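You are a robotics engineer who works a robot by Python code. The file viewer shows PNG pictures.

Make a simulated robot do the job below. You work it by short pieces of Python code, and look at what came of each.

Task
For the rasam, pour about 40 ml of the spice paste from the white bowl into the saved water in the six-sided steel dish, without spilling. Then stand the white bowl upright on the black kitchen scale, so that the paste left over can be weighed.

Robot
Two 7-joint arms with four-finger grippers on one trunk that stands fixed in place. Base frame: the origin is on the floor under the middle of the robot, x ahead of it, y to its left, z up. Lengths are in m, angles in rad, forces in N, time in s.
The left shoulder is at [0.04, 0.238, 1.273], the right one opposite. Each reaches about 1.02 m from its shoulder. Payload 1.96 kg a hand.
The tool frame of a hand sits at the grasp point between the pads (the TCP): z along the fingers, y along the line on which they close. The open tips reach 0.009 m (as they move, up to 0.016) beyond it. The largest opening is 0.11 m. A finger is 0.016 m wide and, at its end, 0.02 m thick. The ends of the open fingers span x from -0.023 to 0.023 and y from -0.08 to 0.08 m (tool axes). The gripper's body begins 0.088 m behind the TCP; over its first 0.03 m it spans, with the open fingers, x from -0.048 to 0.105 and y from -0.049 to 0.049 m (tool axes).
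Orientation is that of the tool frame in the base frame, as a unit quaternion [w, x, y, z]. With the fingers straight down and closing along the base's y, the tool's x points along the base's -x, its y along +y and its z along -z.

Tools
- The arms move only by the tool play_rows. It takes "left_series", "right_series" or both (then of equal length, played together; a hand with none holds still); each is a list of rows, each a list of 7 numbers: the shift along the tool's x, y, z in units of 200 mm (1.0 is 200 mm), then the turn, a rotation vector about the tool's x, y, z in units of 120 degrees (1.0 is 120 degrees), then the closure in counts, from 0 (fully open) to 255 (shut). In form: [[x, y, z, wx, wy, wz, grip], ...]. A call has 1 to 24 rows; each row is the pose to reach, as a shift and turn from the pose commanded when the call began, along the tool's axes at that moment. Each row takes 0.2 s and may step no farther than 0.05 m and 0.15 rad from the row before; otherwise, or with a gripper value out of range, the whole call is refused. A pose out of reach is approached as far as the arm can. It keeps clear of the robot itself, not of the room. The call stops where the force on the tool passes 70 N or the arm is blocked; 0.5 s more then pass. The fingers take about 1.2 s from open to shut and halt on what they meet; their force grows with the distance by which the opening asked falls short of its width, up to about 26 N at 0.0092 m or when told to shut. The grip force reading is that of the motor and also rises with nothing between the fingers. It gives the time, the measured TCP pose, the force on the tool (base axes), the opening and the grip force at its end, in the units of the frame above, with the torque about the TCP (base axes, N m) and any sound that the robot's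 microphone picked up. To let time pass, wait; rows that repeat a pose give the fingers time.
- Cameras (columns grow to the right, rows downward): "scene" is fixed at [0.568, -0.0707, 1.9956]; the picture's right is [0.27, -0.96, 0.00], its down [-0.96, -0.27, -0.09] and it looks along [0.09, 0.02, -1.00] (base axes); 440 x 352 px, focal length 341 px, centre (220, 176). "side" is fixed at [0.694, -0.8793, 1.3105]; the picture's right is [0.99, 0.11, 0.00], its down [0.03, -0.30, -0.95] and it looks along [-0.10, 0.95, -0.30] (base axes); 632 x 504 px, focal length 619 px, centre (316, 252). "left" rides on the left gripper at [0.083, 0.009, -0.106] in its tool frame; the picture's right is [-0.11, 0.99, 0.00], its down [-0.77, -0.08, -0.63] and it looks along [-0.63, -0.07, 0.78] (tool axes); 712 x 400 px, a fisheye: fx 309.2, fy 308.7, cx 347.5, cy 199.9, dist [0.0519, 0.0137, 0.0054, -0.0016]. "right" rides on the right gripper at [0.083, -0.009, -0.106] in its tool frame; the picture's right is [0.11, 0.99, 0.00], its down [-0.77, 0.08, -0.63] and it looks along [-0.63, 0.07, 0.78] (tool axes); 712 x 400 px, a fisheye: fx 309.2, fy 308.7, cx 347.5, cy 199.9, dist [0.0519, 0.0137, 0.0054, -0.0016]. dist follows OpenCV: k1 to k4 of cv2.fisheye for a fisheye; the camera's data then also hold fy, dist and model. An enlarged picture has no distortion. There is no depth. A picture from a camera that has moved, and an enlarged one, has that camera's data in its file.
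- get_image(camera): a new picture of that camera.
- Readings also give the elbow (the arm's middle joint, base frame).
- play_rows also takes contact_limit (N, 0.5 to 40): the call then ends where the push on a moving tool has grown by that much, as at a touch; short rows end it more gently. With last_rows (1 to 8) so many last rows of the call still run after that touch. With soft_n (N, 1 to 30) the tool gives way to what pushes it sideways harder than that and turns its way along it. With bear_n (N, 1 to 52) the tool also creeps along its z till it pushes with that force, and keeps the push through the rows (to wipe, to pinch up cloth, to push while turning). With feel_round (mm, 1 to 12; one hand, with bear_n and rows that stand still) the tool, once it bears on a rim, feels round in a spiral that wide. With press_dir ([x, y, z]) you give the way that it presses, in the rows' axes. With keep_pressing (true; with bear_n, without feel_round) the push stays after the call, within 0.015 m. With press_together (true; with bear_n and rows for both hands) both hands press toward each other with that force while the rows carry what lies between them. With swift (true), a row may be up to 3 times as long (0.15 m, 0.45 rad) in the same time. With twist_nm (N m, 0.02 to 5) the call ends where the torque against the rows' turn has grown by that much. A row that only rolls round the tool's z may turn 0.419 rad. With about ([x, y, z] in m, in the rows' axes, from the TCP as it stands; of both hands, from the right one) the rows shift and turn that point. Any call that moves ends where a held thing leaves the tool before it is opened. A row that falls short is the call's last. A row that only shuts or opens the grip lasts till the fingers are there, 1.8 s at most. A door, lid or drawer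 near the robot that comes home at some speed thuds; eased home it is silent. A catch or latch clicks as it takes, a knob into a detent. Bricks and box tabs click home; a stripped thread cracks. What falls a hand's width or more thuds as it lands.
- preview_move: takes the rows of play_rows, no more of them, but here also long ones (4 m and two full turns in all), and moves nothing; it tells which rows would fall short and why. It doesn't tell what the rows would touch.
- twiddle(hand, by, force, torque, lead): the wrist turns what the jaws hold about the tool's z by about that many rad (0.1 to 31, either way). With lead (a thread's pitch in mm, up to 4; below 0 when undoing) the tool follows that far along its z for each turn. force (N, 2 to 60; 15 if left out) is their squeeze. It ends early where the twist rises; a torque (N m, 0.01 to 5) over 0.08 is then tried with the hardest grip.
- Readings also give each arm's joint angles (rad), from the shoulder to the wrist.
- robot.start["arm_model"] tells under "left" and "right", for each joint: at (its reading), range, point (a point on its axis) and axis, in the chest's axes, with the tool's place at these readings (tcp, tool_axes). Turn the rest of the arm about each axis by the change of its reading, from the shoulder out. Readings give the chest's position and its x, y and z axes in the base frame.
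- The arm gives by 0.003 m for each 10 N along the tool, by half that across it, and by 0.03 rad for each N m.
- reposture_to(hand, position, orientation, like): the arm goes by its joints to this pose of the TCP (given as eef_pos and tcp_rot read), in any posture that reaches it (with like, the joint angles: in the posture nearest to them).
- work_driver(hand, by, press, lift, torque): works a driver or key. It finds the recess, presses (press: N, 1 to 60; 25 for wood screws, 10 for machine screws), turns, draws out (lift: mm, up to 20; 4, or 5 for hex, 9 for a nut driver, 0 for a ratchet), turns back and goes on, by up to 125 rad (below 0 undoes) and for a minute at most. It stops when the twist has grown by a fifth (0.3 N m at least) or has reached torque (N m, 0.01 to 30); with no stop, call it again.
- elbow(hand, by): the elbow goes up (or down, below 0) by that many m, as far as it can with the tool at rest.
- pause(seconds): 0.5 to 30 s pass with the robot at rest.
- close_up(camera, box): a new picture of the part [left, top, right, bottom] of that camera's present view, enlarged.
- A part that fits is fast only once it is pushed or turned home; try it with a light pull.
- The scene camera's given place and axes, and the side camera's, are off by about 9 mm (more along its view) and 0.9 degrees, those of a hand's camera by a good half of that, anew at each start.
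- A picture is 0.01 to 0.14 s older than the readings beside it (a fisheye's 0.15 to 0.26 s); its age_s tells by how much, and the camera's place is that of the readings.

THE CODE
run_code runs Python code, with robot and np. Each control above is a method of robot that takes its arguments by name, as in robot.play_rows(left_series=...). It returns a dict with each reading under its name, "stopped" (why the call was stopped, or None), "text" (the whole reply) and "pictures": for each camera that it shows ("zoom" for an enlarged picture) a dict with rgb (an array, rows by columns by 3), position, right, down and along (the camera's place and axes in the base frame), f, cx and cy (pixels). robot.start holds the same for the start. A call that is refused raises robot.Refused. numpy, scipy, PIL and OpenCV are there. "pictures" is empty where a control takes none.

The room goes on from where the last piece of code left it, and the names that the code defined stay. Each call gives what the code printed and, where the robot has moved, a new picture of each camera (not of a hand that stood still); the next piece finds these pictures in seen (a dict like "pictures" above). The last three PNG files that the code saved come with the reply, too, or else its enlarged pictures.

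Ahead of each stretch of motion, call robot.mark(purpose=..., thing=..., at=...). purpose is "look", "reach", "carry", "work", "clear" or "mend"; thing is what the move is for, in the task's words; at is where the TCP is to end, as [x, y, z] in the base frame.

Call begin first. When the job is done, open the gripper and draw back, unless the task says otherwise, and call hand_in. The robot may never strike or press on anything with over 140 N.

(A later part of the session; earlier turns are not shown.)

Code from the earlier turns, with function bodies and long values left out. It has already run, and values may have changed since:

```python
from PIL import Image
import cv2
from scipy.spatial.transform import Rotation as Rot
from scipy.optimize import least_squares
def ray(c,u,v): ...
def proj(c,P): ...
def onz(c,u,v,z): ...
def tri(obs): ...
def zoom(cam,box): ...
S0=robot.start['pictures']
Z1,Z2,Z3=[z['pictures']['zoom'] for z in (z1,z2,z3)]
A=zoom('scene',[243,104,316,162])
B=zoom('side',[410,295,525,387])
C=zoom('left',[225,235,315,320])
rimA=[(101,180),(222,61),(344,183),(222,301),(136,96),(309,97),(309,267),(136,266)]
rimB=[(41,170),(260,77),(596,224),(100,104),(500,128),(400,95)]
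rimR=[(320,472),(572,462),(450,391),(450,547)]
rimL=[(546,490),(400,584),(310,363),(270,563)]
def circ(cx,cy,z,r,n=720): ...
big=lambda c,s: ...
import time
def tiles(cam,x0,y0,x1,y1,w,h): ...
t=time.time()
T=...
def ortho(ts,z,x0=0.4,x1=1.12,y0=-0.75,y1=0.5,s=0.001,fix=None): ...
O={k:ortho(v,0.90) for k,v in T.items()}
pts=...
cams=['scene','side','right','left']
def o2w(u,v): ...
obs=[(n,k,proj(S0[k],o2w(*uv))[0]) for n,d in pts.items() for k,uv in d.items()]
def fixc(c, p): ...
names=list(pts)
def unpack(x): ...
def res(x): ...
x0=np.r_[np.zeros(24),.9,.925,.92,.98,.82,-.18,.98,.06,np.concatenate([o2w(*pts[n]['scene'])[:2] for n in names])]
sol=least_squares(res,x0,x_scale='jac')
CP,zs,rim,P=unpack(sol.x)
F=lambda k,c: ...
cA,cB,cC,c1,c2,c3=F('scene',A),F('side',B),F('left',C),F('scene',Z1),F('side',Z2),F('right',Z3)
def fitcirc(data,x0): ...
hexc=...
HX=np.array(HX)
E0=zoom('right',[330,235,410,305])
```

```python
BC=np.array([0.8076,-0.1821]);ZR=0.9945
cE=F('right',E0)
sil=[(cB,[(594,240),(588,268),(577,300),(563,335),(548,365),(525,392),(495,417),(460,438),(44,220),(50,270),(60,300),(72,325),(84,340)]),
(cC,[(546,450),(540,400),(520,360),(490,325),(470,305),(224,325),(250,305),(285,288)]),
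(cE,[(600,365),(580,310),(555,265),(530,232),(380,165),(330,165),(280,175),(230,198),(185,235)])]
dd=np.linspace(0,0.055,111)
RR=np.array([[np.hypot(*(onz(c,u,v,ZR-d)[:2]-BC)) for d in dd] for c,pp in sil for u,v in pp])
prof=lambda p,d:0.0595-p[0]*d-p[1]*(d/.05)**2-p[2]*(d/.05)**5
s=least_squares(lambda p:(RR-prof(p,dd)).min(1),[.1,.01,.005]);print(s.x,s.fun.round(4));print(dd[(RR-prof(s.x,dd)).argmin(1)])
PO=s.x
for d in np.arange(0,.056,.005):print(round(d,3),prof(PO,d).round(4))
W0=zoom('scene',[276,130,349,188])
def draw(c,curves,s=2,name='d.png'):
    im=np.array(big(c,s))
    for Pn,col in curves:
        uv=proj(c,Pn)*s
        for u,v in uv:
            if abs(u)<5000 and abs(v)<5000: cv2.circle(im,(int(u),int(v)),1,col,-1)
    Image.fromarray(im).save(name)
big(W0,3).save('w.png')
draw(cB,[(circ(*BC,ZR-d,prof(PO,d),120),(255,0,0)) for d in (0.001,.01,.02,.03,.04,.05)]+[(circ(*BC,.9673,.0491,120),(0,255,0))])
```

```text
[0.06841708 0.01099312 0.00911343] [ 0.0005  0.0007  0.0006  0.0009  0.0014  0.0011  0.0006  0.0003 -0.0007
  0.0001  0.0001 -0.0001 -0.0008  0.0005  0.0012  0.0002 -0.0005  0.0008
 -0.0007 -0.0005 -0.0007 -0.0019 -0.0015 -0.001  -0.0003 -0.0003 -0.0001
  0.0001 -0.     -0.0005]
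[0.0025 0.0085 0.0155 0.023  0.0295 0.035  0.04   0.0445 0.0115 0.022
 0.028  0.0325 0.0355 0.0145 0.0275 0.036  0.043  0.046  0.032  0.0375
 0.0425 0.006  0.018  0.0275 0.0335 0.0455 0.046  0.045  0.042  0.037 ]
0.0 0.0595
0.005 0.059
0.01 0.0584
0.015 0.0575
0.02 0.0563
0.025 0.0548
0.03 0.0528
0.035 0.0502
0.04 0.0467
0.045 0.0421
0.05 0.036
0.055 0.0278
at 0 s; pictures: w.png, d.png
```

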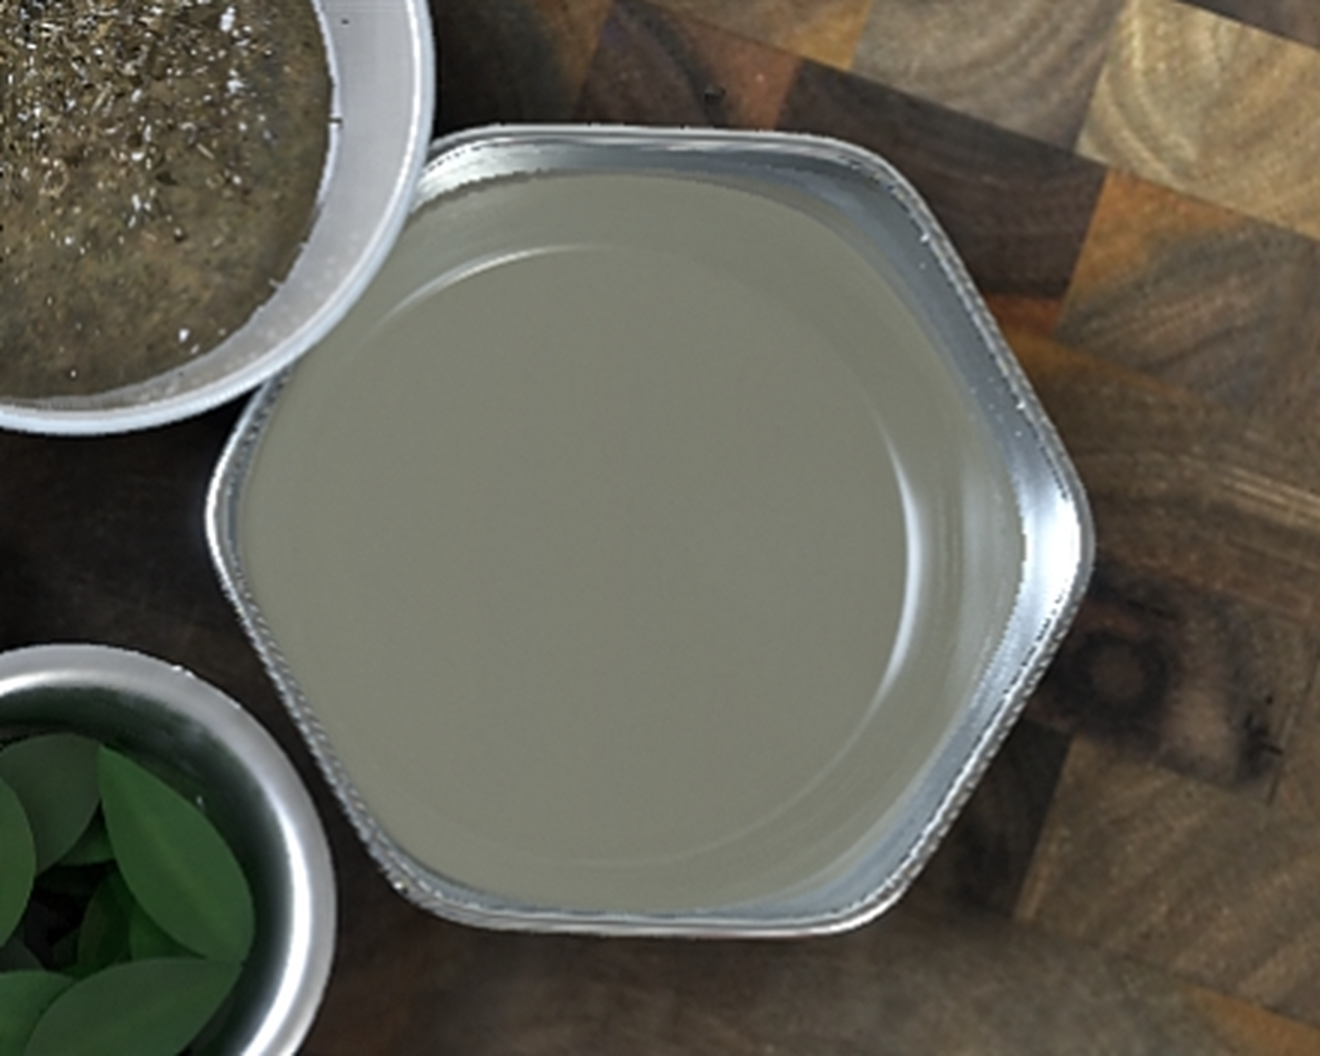

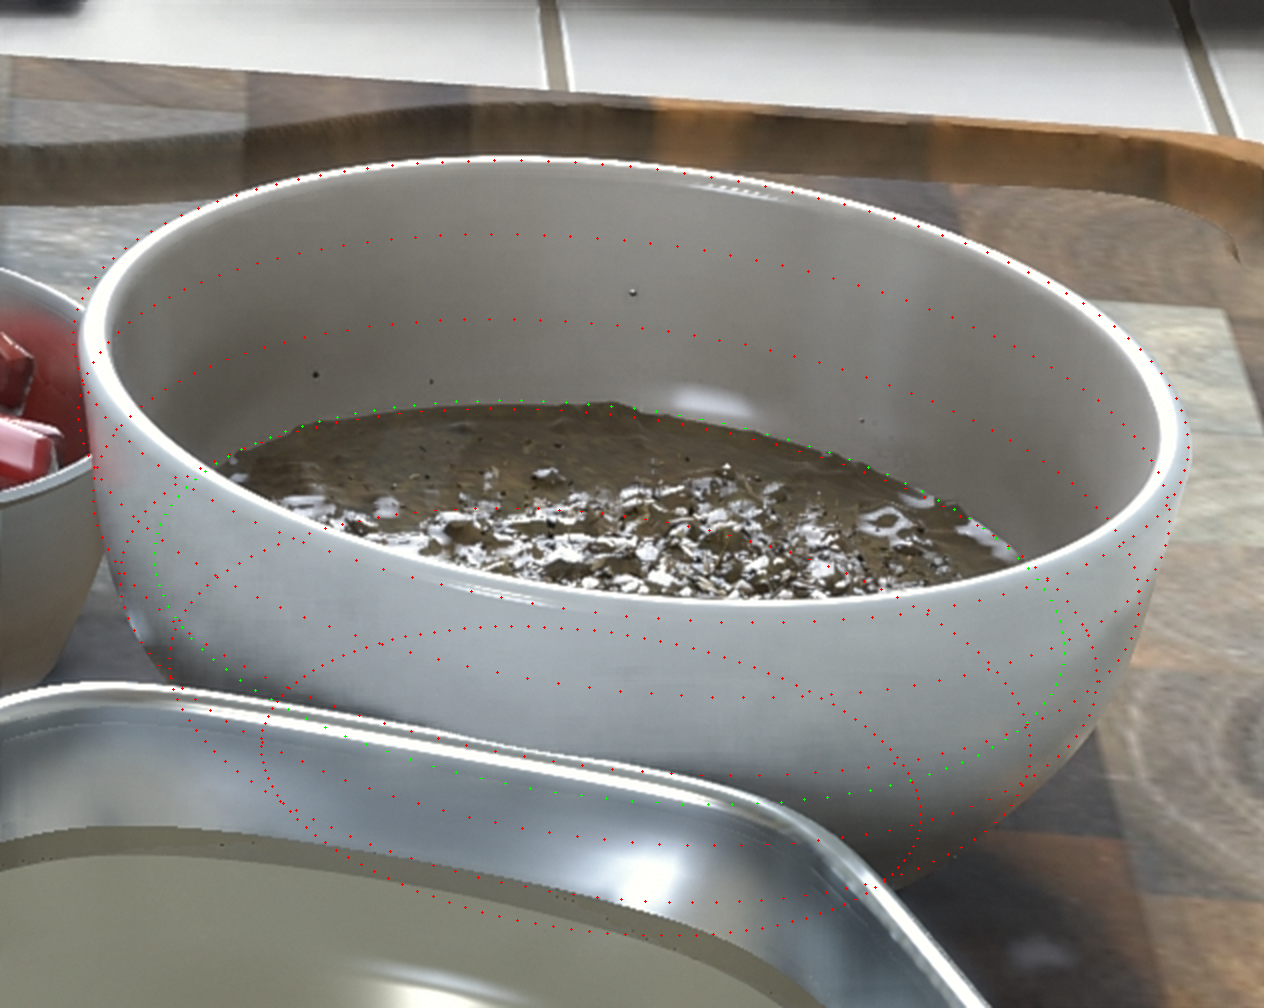

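```python
def inner(d,floor=0.048):
    return prof(PO,d)-0.0033-0.0016*(d/0.027)**1.5
g=0.001
def cells(floor=0.048):
    xs=np.arange(-.06+g/2,.06,g);X,Y,Dp=np.meshgrid(xs,xs,np.arange(g/2,floor,g),indexing='ij')
    m=np.hypot(X,Y)<inner(Dp);return X[m],Y[m],Dp[m]
for fl in (.045,.048,.051):
    X,Y,Dp=cells(fl)
    print(fl,'V0',(Dp>.0272).sum()/1000,[(t,round((Dp>(0.057-X)*np.tan(np.radians(t))).sum()/1000)) for t in (24,26,28,30,32,34,36,38,40,45,50)])
G1=zoom('side',[0,0,210,168]);G2=zoom('scene',[20,230,170,350]);G3=zoom('scene',[110,25,225,117])
```

```text
0.045 V0 106.924 [(24, 135), (26, 120), (28, 107), (30, 94), (32, 83), (34, 73), (36, 64), (38, 56), (40, 49), (45, 36), (50, 23)]
0.048 V0 117.54 [(24, 146), (26, 131), (28, 117), (30, 104), (32, 91), (34, 80), (36, 70), (38, 62), (40, 54), (45, 39), (50, 25)]
0.051 V0 125.688 [(24, 154), (26, 139), (28, 125), (30, 112), (32, 99), (34, 87), (36, 76), (38, 67), (40, 58), (45, 42), (50, 26)]
at 0 s; pictures: 052_zoom.png, 053_zoom.png, 054_zoom.png
```

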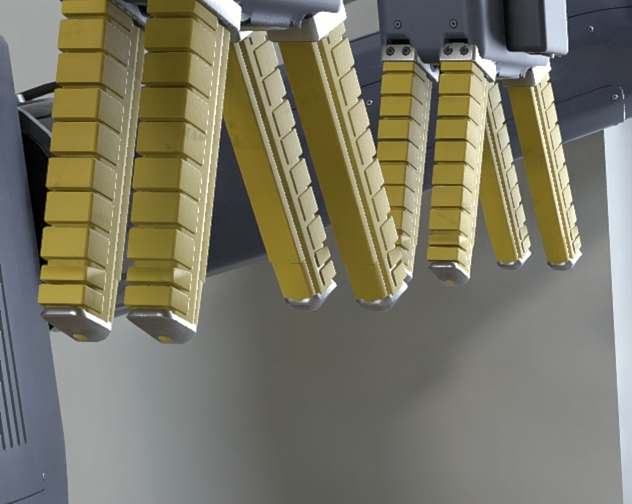

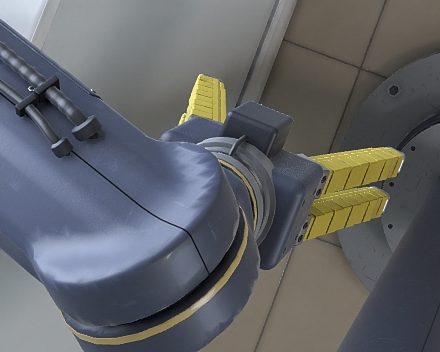

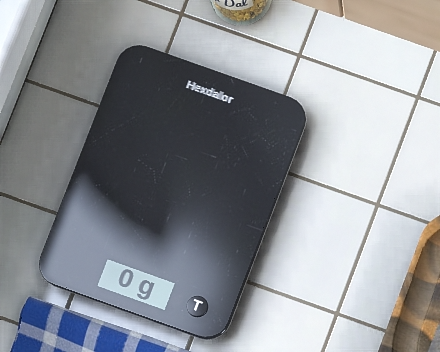

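```python
rad=np.radians
def q2R(q):return Rot.from_quat([q[1],q[2],q[3],q[0]]).as_matrix()
def TT(R,p):M=np.eye(4);M[:3,:3]=R;M[:3,3]=p;return M
def meas(r):return TT(q2R(r['left_tcp_rot']),r['left_eef_pos'])
def row(T0,T1,g):
    D=np.linalg.inv(T0)@T1
    return [*map(float,D[:3,3]/.2),*map(float,Rot.from_matrix(D[:3,:3]).as_rotvec()/rad(120)),float(g)]
ez=np.array([0,0,1.]);az=lambda a:np.array([np.cos(rad(a)),np.sin(rad(a)),0])
Rz=lambda a:Rot.from_rotvec(ez*rad(a)).as_matrix()
def grasp(phi,lean,flare=8,depth=0.003):
    er,et=az(phi),az(phi+90);u=np.cos(rad(flare))*ez+np.sin(rad(flare))*er
    z=-(np.cos(rad(lean))*u+np.sin(rad(lean))*et);y=np.cos(rad(flare))*er-np.sin(rad(flare))*ez
    return TT(np.stack([np.cross(y,z),y,z],1),er*0.0575-u*depth)  # in bowl frame (origin rim centre)
def pourpose(lip,daz,yaw,th):
    R=Rot.from_rotvec(az(daz+90)*rad(th)).as_matrix()
    return TT(R@Rz(yaw),np.array(lip)-R@az(daz)*0.058)
cG3=F('scene',G3)
sc=np.array([onz(cG3,u,v,.923) for u,v in [(126,38),(313,100),(222,346),(32,283)]]);print(sc.round(3),sc.mean(0), onz(cG3,141,272,.923))
CMD=meas(robot.start)
B0=TT(np.eye(3),[*BC,ZR])
up=lambda M,h:TT(M[:3,:3],M[:3,3]+ez*h)
SH=np.array([.04,.2383,1.2734])
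for lean in (10,14,18,22):
    G=grasp(109,lean)
    seq=[up(B0@G,.05),B0@G,up(B0@G,.06),pourpose([.76,-.285,1.03],195,-25,22)@G,pourpose([.76,-.285,1.02],195,-25,30)@G,pourpose([.76,-.285,1.01],195,-25,50)@G,pourpose([.76,-.285,1.03],195,-25,22)@G,up(B0@G,.06),TT(Rz(35),[.905,.235,1.02])@G,TT(Rz(35),[.905,.235,.978])@G]
    print(lean,[round(float(np.linalg.norm(M[:3,3]-.228*M[:3,2]-SH)),3) for M in seq])
    print(robot.preview_move(left_series=[row(CMD,M,190) for M in seq])['text'])
```

```text
[[1.015 0.318 0.923]
 [1.006 0.151 0.923]
 [0.784 0.166 0.923]
 [0.792 0.332 0.923]] [0.8993664  0.24166219 0.923     ] [0.82588406 0.24788794 0.923     ]
10 [0.784, 0.786, 0.784, 0.795, 0.776, 0.736, 0.795, 0.784, 0.771, 0.774]
left hand would fall short: row 4, 7, 8 (row 4: joint 2 at its end (1 is at the shoulder); short by 0.048 m and 0.279 rad; another posture of the arm reaches the last pose)
14 [0.773, 0.776, 0.773, 0.783, 0.765, 0.73, 0.783, 0.773, 0.762, 0.766]
every row is in reach
18 [0.763, 0.766, 0.763, 0.772, 0.756, 0.724, 0.772, 0.763, 0.754, 0.758]
every row is in reach
22 [0.754, 0.757, 0.754, 0.762, 0.747, 0.72, 0.762, 0.754, 0.747, 0.75]
every row is in reach
at 0 s; pictures: scene, side
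```

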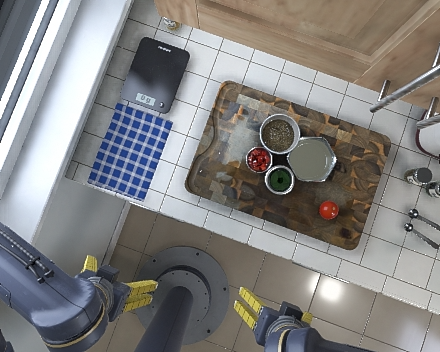

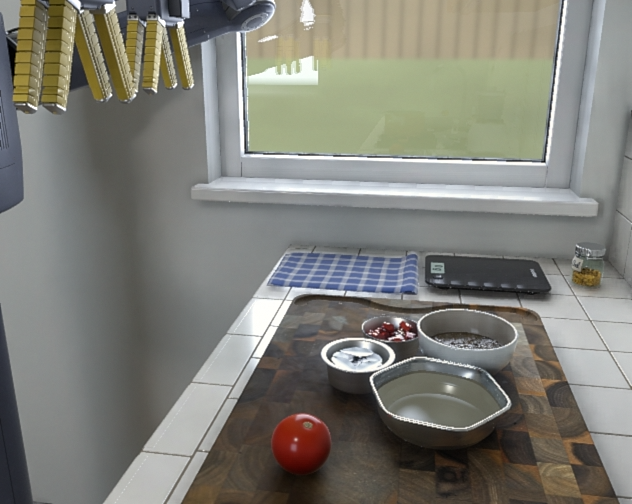

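```python
def interp(Ma,Mb,s):
    rv=Rot.from_matrix(Ma[:3,:3].T@Mb[:3,:3]).as_rotvec()
    return TT(Ma[:3,:3]@Rot.from_rotvec(rv*s).as_matrix(),Ma[:3,3]*(1-s)+Mb[:3,3]*s)
ease=lambda s:s*s*(3-2*s)
def play(poses,g,**kw):
    global CMD,last
    gs=g if hasattr(g,'__len__') else [g]*len(poses)
    last=robot.play_rows(left_series=[row(CMD,M,x) for M,x in zip(poses,gs)],**kw)
    CMD=poses[-1].copy() if not last['stopped'] else meas(last)
    print(last['text']);D=np.linalg.inv(poses[-1])@meas(last)
    print('err',D[:3,3].round(4),Rot.from_matrix(D[:3,:3]).as_rotvec().round(4),last['stopped'])
    return last
G=grasp(109,16)
pre=up(B0@G,.045);pre[:3,3]+=az(109)*0.004
n=18
robot.mark(purpose='reach',thing='white bowl',at=pre[:3,3].tolist())
r=play([interp(CMD,pre,ease((i+1)/n)) for i in range(n)],[round(180*min(1,(i+1)/14)) for i in range(n)])
H1=zoom('side',[385,240,535,360]);H2=zoom('left',[200,60,500,360])
```

```text
time: 4.1
left_eef_pos: [0.7886, -0.1253, 1.0349]
left_tcp_rot: [0.148, -0.172, 0.973, -0.044]
left_ft_force: [-0.1, 0.2, 0.8]
left_wrist_torque: [0.0, -0.01, -0.05]
left_grip_width: 0.0343
left_finger_force: 3.7
left_joint angles: [1.539, -0.199, -1.566, 0.651, -2.281, 1.581, -2.381]
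left_elbow: [0.4678, 0.1186, 1.2595]
right_eef_pos: [0.3806, -0.2342, 1.2596]
right_tcp_rot: [0.0, 0.046, 0.999, 0.001]
right_ft_force: [0.5, -0.2, 0.8]
right_wrist_torque: [0.02, 0.03, -0.02]
right_grip_width: 0.11
right_finger_force: 0.1
right_joint angles: [1.852, 0.866, -1.21, 2.267, -1.941, 2.386, -2.431]
right_elbow: [0.334, -0.5572, 1.3703]
left joints allow a turn about the tool's z of: [0.698, -5.585]
chest position: [-0.0003, 0.0002, 1.2734]
chest axes: [[1.0, -0.0001, 0.0], [0.0001, 1.0, 0.0001], [0.0, -0.0001, 1.0]]
err [-0.     -0.001   0.0019] [-0.0023  0.0004  0.0016] None
at 4 s; pictures: scene, left, side, 061_zoom.png, 062_zoom.png
```

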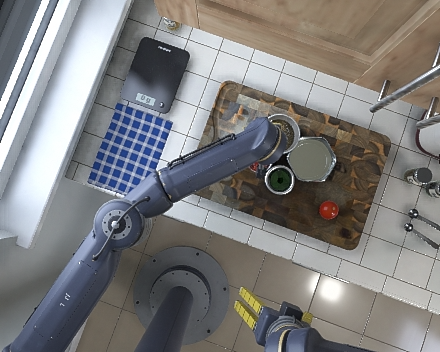

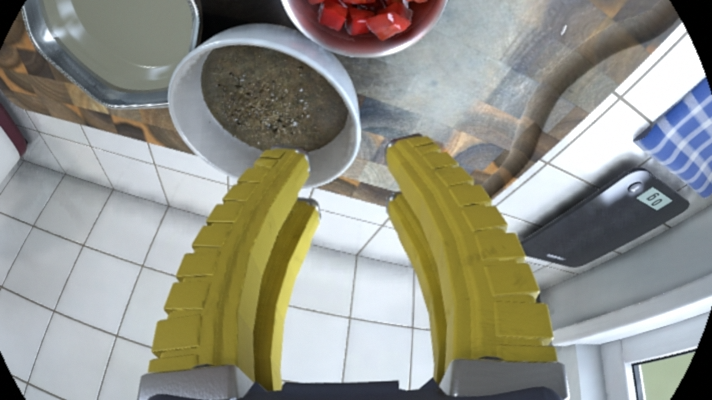

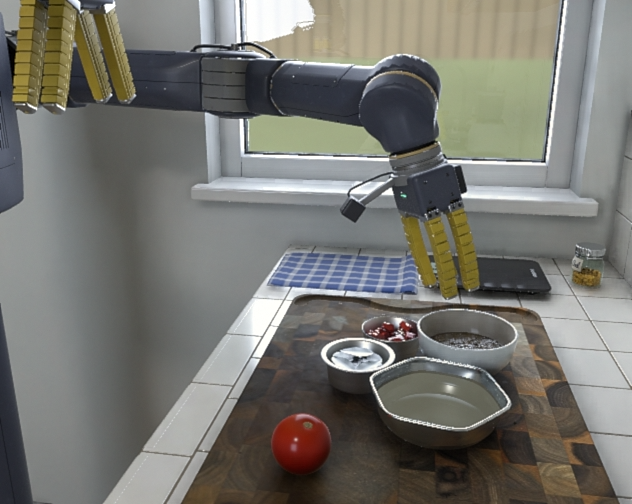

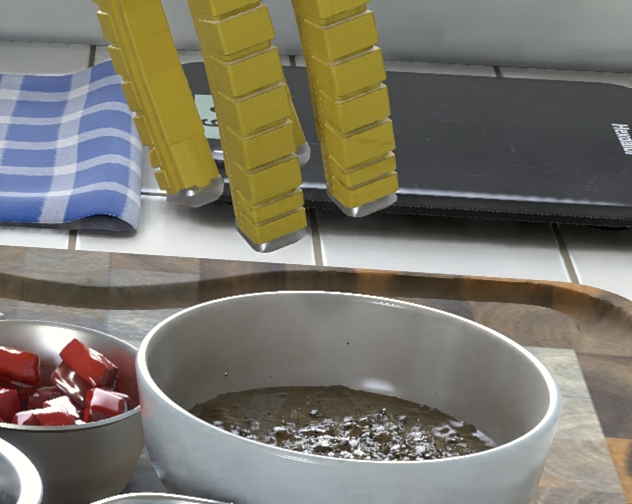

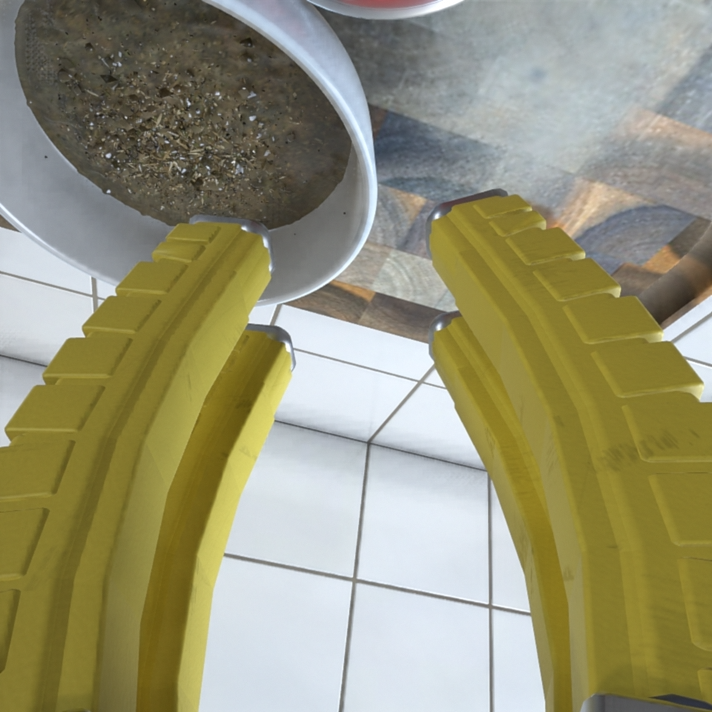

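```python
L1=seen['left'];cL1=F('left',L1);cH1=F('side',H1);cH2=F('left',H2);M1=meas(r)
H3=zoom('left',[160,10,370,200]);cH3=F('left',H3)
tp=lambda M,P:(np.atleast_2d(P)@M[:3,:3].T+M[:3,3])
def box(z,y0,y1,x0,x1):
    s=np.linspace(0,1,15)[:,None];c=np.array([[x0,y0,z],[x1,y0,z],[x1,y1,z],[x0,y1,z]])
    return np.vstack([c[i]*(1-s)+c[(i+1)%4]*s for i in range(4)])
tips=np.vstack([box(.012,sy*.017,sy*.037,sx*.007,sx*.023) for sx in(1,-1) for sy in (1,-1)])
cur=[(circ(*BC,ZR-.001,.0594,200),(255,0,0)),(circ(*BC,.9673,.0491,200),(0,255,0)),(tp(M1,tips),(0,0,255))]
draw(cH1,cur,2,'a.png');draw(cH3,cur,2,'b.png');draw(cH2,cur,1,'c.png')
```

```text
at 4 s; pictures: a.png, b.png, c.png
```

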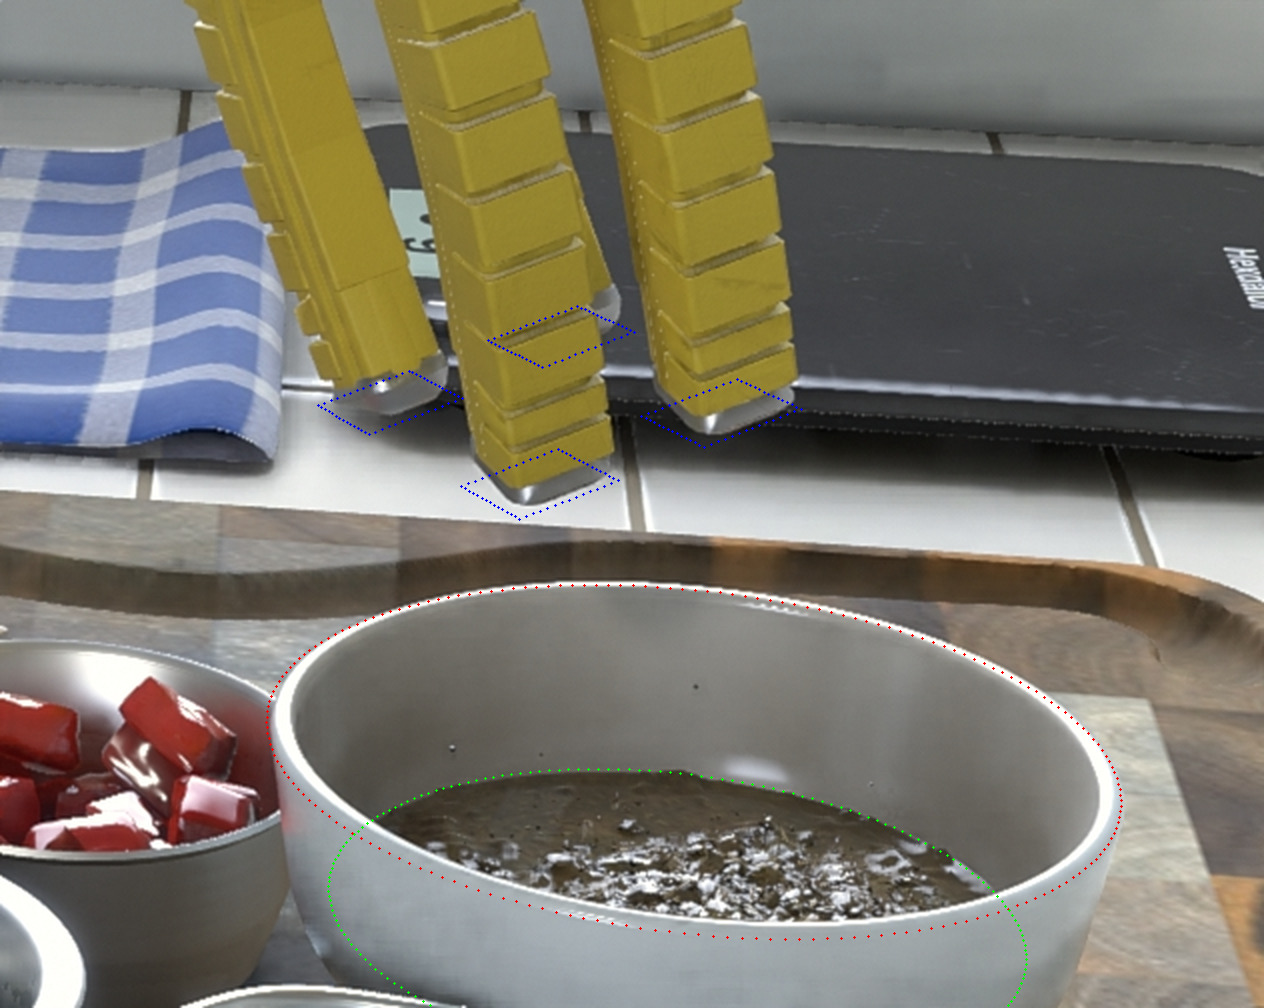

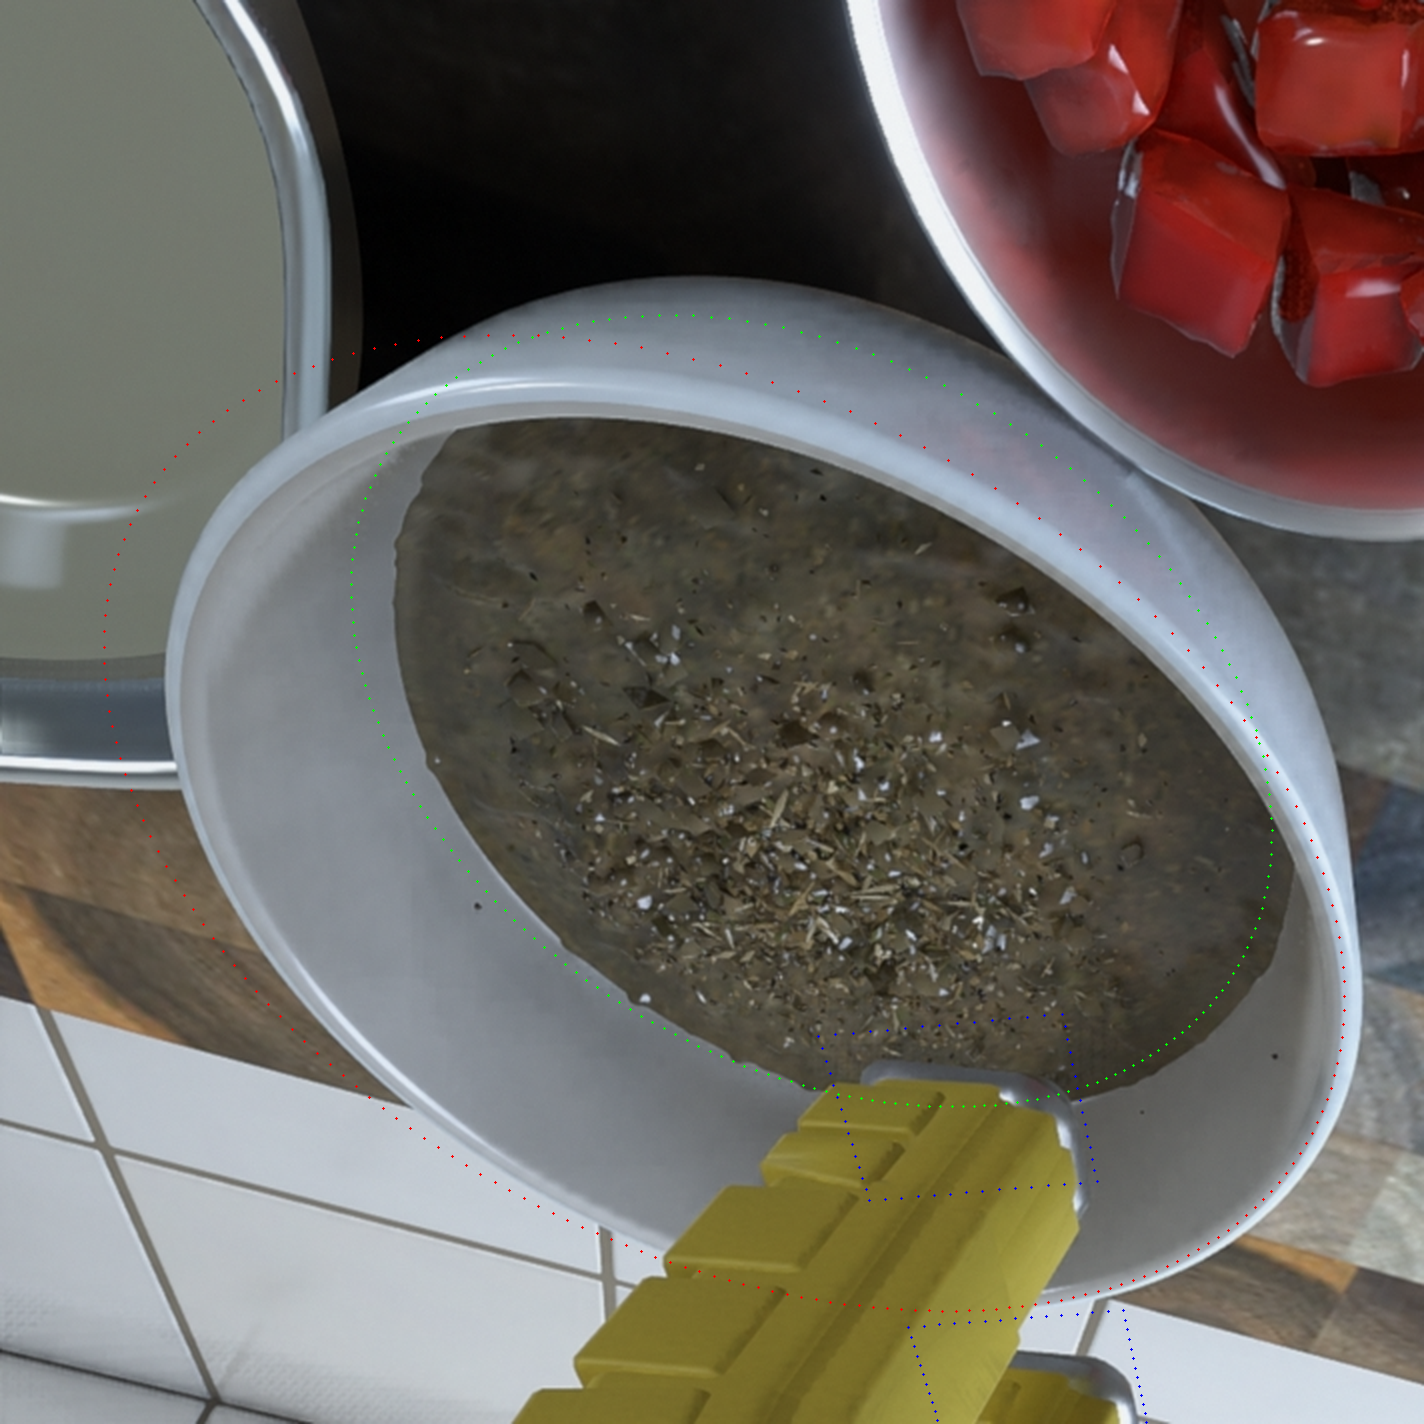

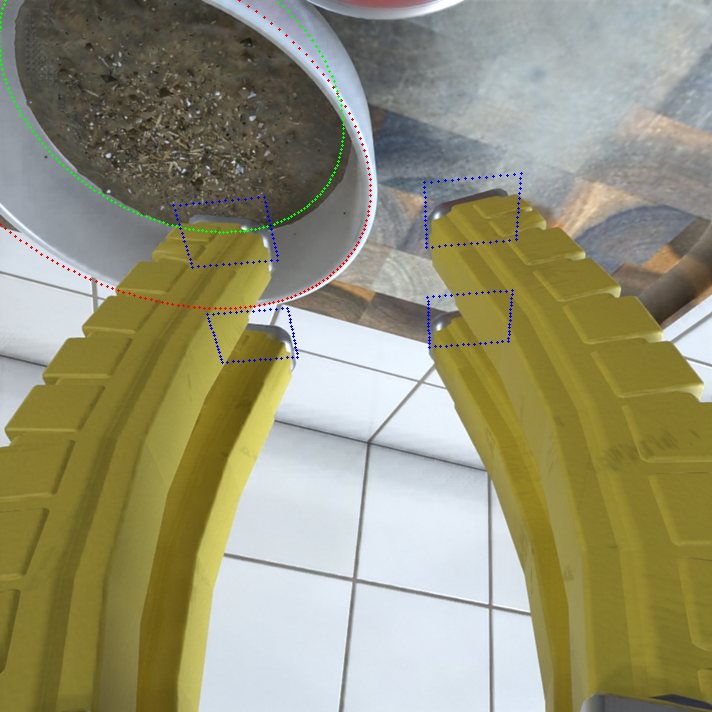

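```python
T['left1']=tiles('left',0,0,712,270,180,150)
O1=ortho(T['left1'],0.90)
Image.fromarray(O1).save('o1.png')
big(E0,2).save('e.png')
big(A,3).save('a.png')
```

```text
at 4 s; pictures: o1.png, e.png, a.png
```

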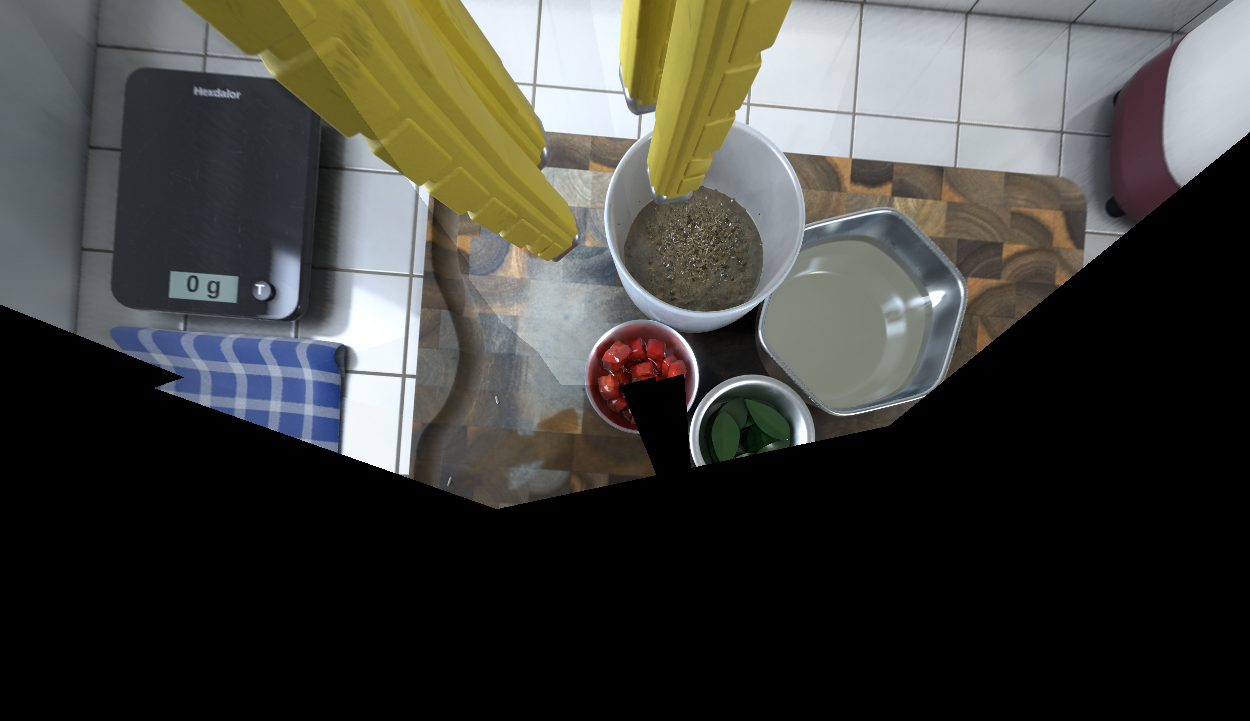

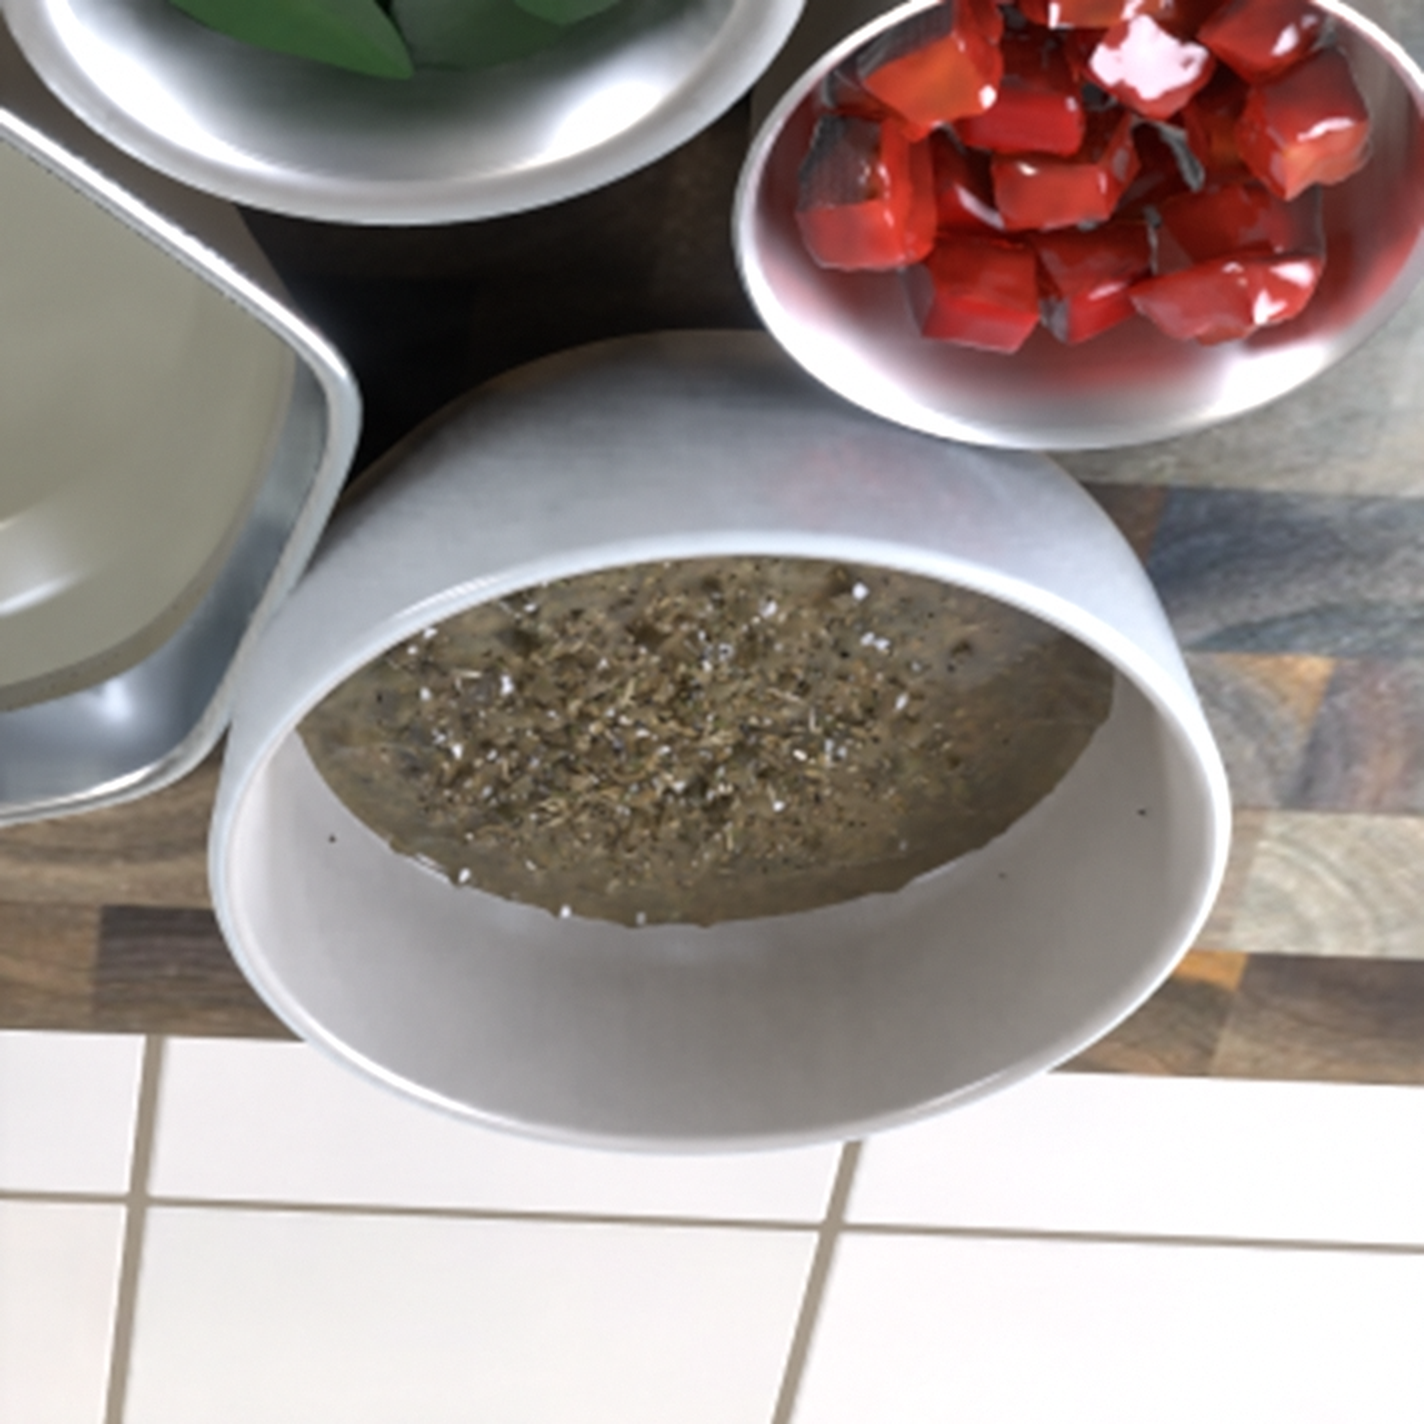

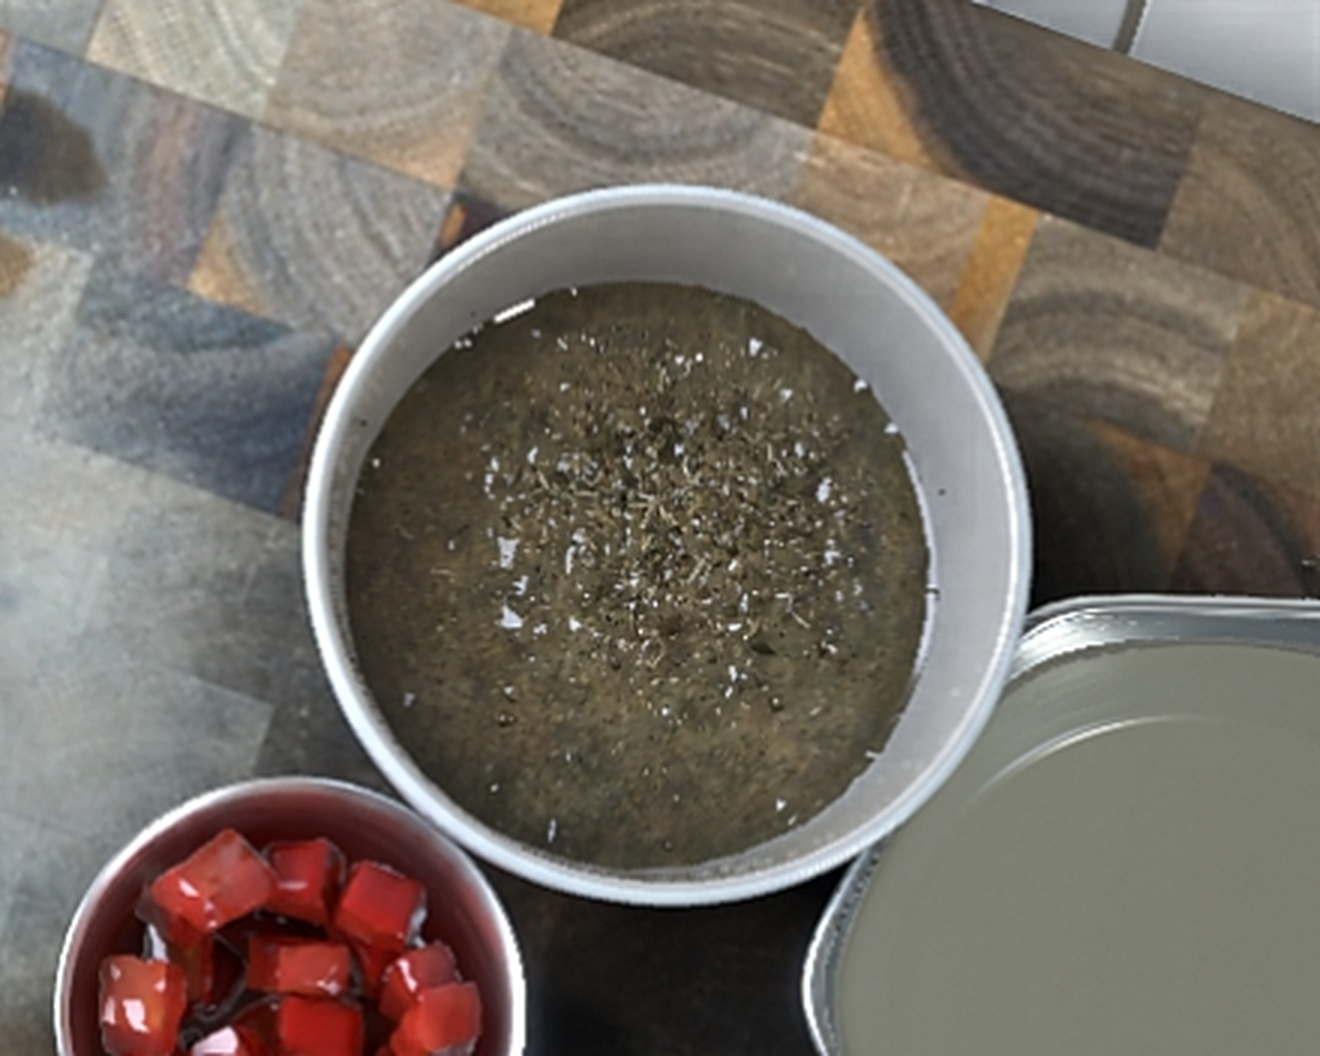

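```python
p1={'c2':(535,84),'c4':(750,104),'c5':(854,114),'c12':(411,275),'b1':(496,399),'b2':(449,481),'b4':(892,198),'s1':(261,290),'s2':(217,94)}
obs2=[(n,k,S0[k],uv,.4) for n,k,uv in obs]+[(n,'left',L1,proj(L1,o2w(*uv))[0],.7) for n,uv in p1.items()]
sp={'k1':[('side',B,(316.5,146.5)),('left',H3,(637.5,528)),('right',E0,(571.5,406.5)),('scene',A,(121,141))],
'k2':[('side',B,(431,210.5)),('left',H3,(571,556)),('right',E0,(501,438)),('scene',A,(158,105))],
'k3':[('left',H3,(239,453)),('right',E0,(166,419.5)),('scene',A,(314,164))]}
for n,l in sp.items(): obs2+=[(n,k,c,np.array(uv),1.0) for k,c,uv in l]
rims=[('scene',A,rimA,1),('side',B,rimB,1),('side',B,[(53,170),(582,222),(380,299),(200,277)],-1),('right',E0,[(105,432),(615,412),(335,577)],1),('right',E0,[(385,278)],-1),
('left',H3,np.array([(166,690),(1362,1000),(415,1110),(600,1225),(1100,1302),(1250,1230),(183,790)])/2,1),('left',H3,np.array([(580,417),(900,485),(1200,692)])/2,-1)]
tt=np.linspace(0,2*np.pi,1440,endpoint=False);UC=np.stack([np.cos(tt),np.sin(tt),0*tt],1)
def rimres(c,u,v,Mb,Rm,sg,tube=.0016):
    o,d=ray(c,u,v);o=Mb[:3,:3].T@(o-Mb[:3,3]);d=Mb[:3,:3].T@d
    Q=o-d*o[2]/d[2];rr=np.hypot(*Q[:2]);e=Q/rr;t=np.cross(ez,e);nn=np.cross(t,d);nn/=np.linalg.norm(nn)
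    return (rr-Rm)*abs(nn@e)-sg*tube
def res2(x):
    cp,zs,rim,P=unpack(x[:-9]);r=[]
    for i,n in enumerate(sp):P[n]=x[len(x)-9+3*i:][:3]
    for n,k,c,uv,sg in obs2: r+=list((proj(fixc(c,cp[k]),P[n])[0]-uv)/sg)
    for k in cams:
        s=1 if k in('scene','side') else .55
        r+=list(cp[k][:3]/(np.array([.005,.005,.008])*s))+list(cp[k][3:]/(.009*s))
    for k,c,pp,sg in rims:
        c=fixc(c,cp[k]);r+=[rimres(c,u,v,TT(np.eye(3),rim[:3]),rim[3],sg)/.0004 for u,v in pp]
    return np.array(r)
x1=np.r_[sol.x,np.concatenate([tri([(F(k,c),*uv) for k,c,uv in l])[0] for l in sp.values()])]
sol2=least_squares(res2,x1,x_scale='jac');CP,zs,rim,P=unpack(sol2.x[:-9])
print(sol2.cost,len(sol2.fun),np.abs(sol2.fun).max());print({k:v.round(4) for k,v in CP.items()});print(zs,rim)
print(np.sqrt(np.diag(np.linalg.inv(sol2.jac.T@sol2.jac)))[24:32])
K=sol2.x[-9:].reshape(3,3);print(K,np.hypot(*(K[:,:2]-rim[:2]).T),rim[2]-K[:,2]);print(sol2.fun[-32:].round(1))
cA,cB,cC,c1,c2,c3,cE=F('scene',A),F('side',B),F('left',C),F('scene',Z1),F('side',Z2),F('right',Z3),F('right',E0)
cH1,cH2,cH3=F('side',H1),F('left',H2),F('left',H3)
pf=fitcirc([(cA,[(115,190),(212,94),(310,192),(212,289),(145,122),(281,123),(281,261)]),(cB,[(150,213),(220,203),(300,202),(380,217),(450,241),(500,268),(112,232)]),(cH3,np.array([(395,600),(425,470),(470,850),(600,975),(780,1080),(1150,1080),(1285,920)])/2)],[.8,-.18,.96,.05]);print(pf)
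cur=[(circ(*rim,200),(255,0,0)),(circ(*pf[0],200),(0,255,0)),(tp(M1,tips),(0,0,255))]
draw(cH1,cur,2,'a.png');draw(cH3,cur,1,'b.png');draw(cH2,cur,1,'c.png')
```

```text
48.86298630219229 240 2.663618373703613
{'scene': array([-0.0018, -0.0073,  0.0076, -0.024 , -0.004 , -0.0072]), 'side': array([ 0.0049,  0.0034,  0.0026, -0.0084,  0.0009, -0.0027]), 'right': array([-0.0032, -0.0027, -0.0021, -0.0024,  0.0055,  0.002 ]), 'left': array([-0.0005,  0.0006, -0.0032,  0.001 ,  0.0038, -0.0125])}
{'c': np.float64(0.8999888283739186), 'b': np.float64(0.9356928075137644), 's': np.float64(0.9197861669212621), 't': np.float64(0.9840687545081046)} [ 0.80869598 -0.17973459  0.99025394  0.05787124]
[0.00238155 0.0023316  0.00241099 0.00228884 0.00168244 0.0016548
 0.00225177 0.00016458]
[[ 0.81681216 -0.12759418  0.97753627]
 [ 0.8418886  -0.14088884  0.96853664]
 [ 0.83504732 -0.22413696  0.96827926]] [0.05276831 0.05109542 0.05163297] [0.01271766 0.02171729 0.02197467]
[ 0.   0.1  0.2 -0.2 -0.1  0.7  0.7  1.2 -0.7  0.8 -0.1 -0.2 -0.8 -0.4
  0.7  0.7 -1.3  0.4  0.2 -0.2 -0.8 -0.8 -0.2 -0.8 -0.2 -0.4  0.7 -0.3
 -0.3 -1.1 -0.1  1.2]
(array([ 0.8086, -0.1799,  0.9644,  0.0494]), np.float64(0.0012))
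at 4 s; pictures: a.png, b.png, c.png
```

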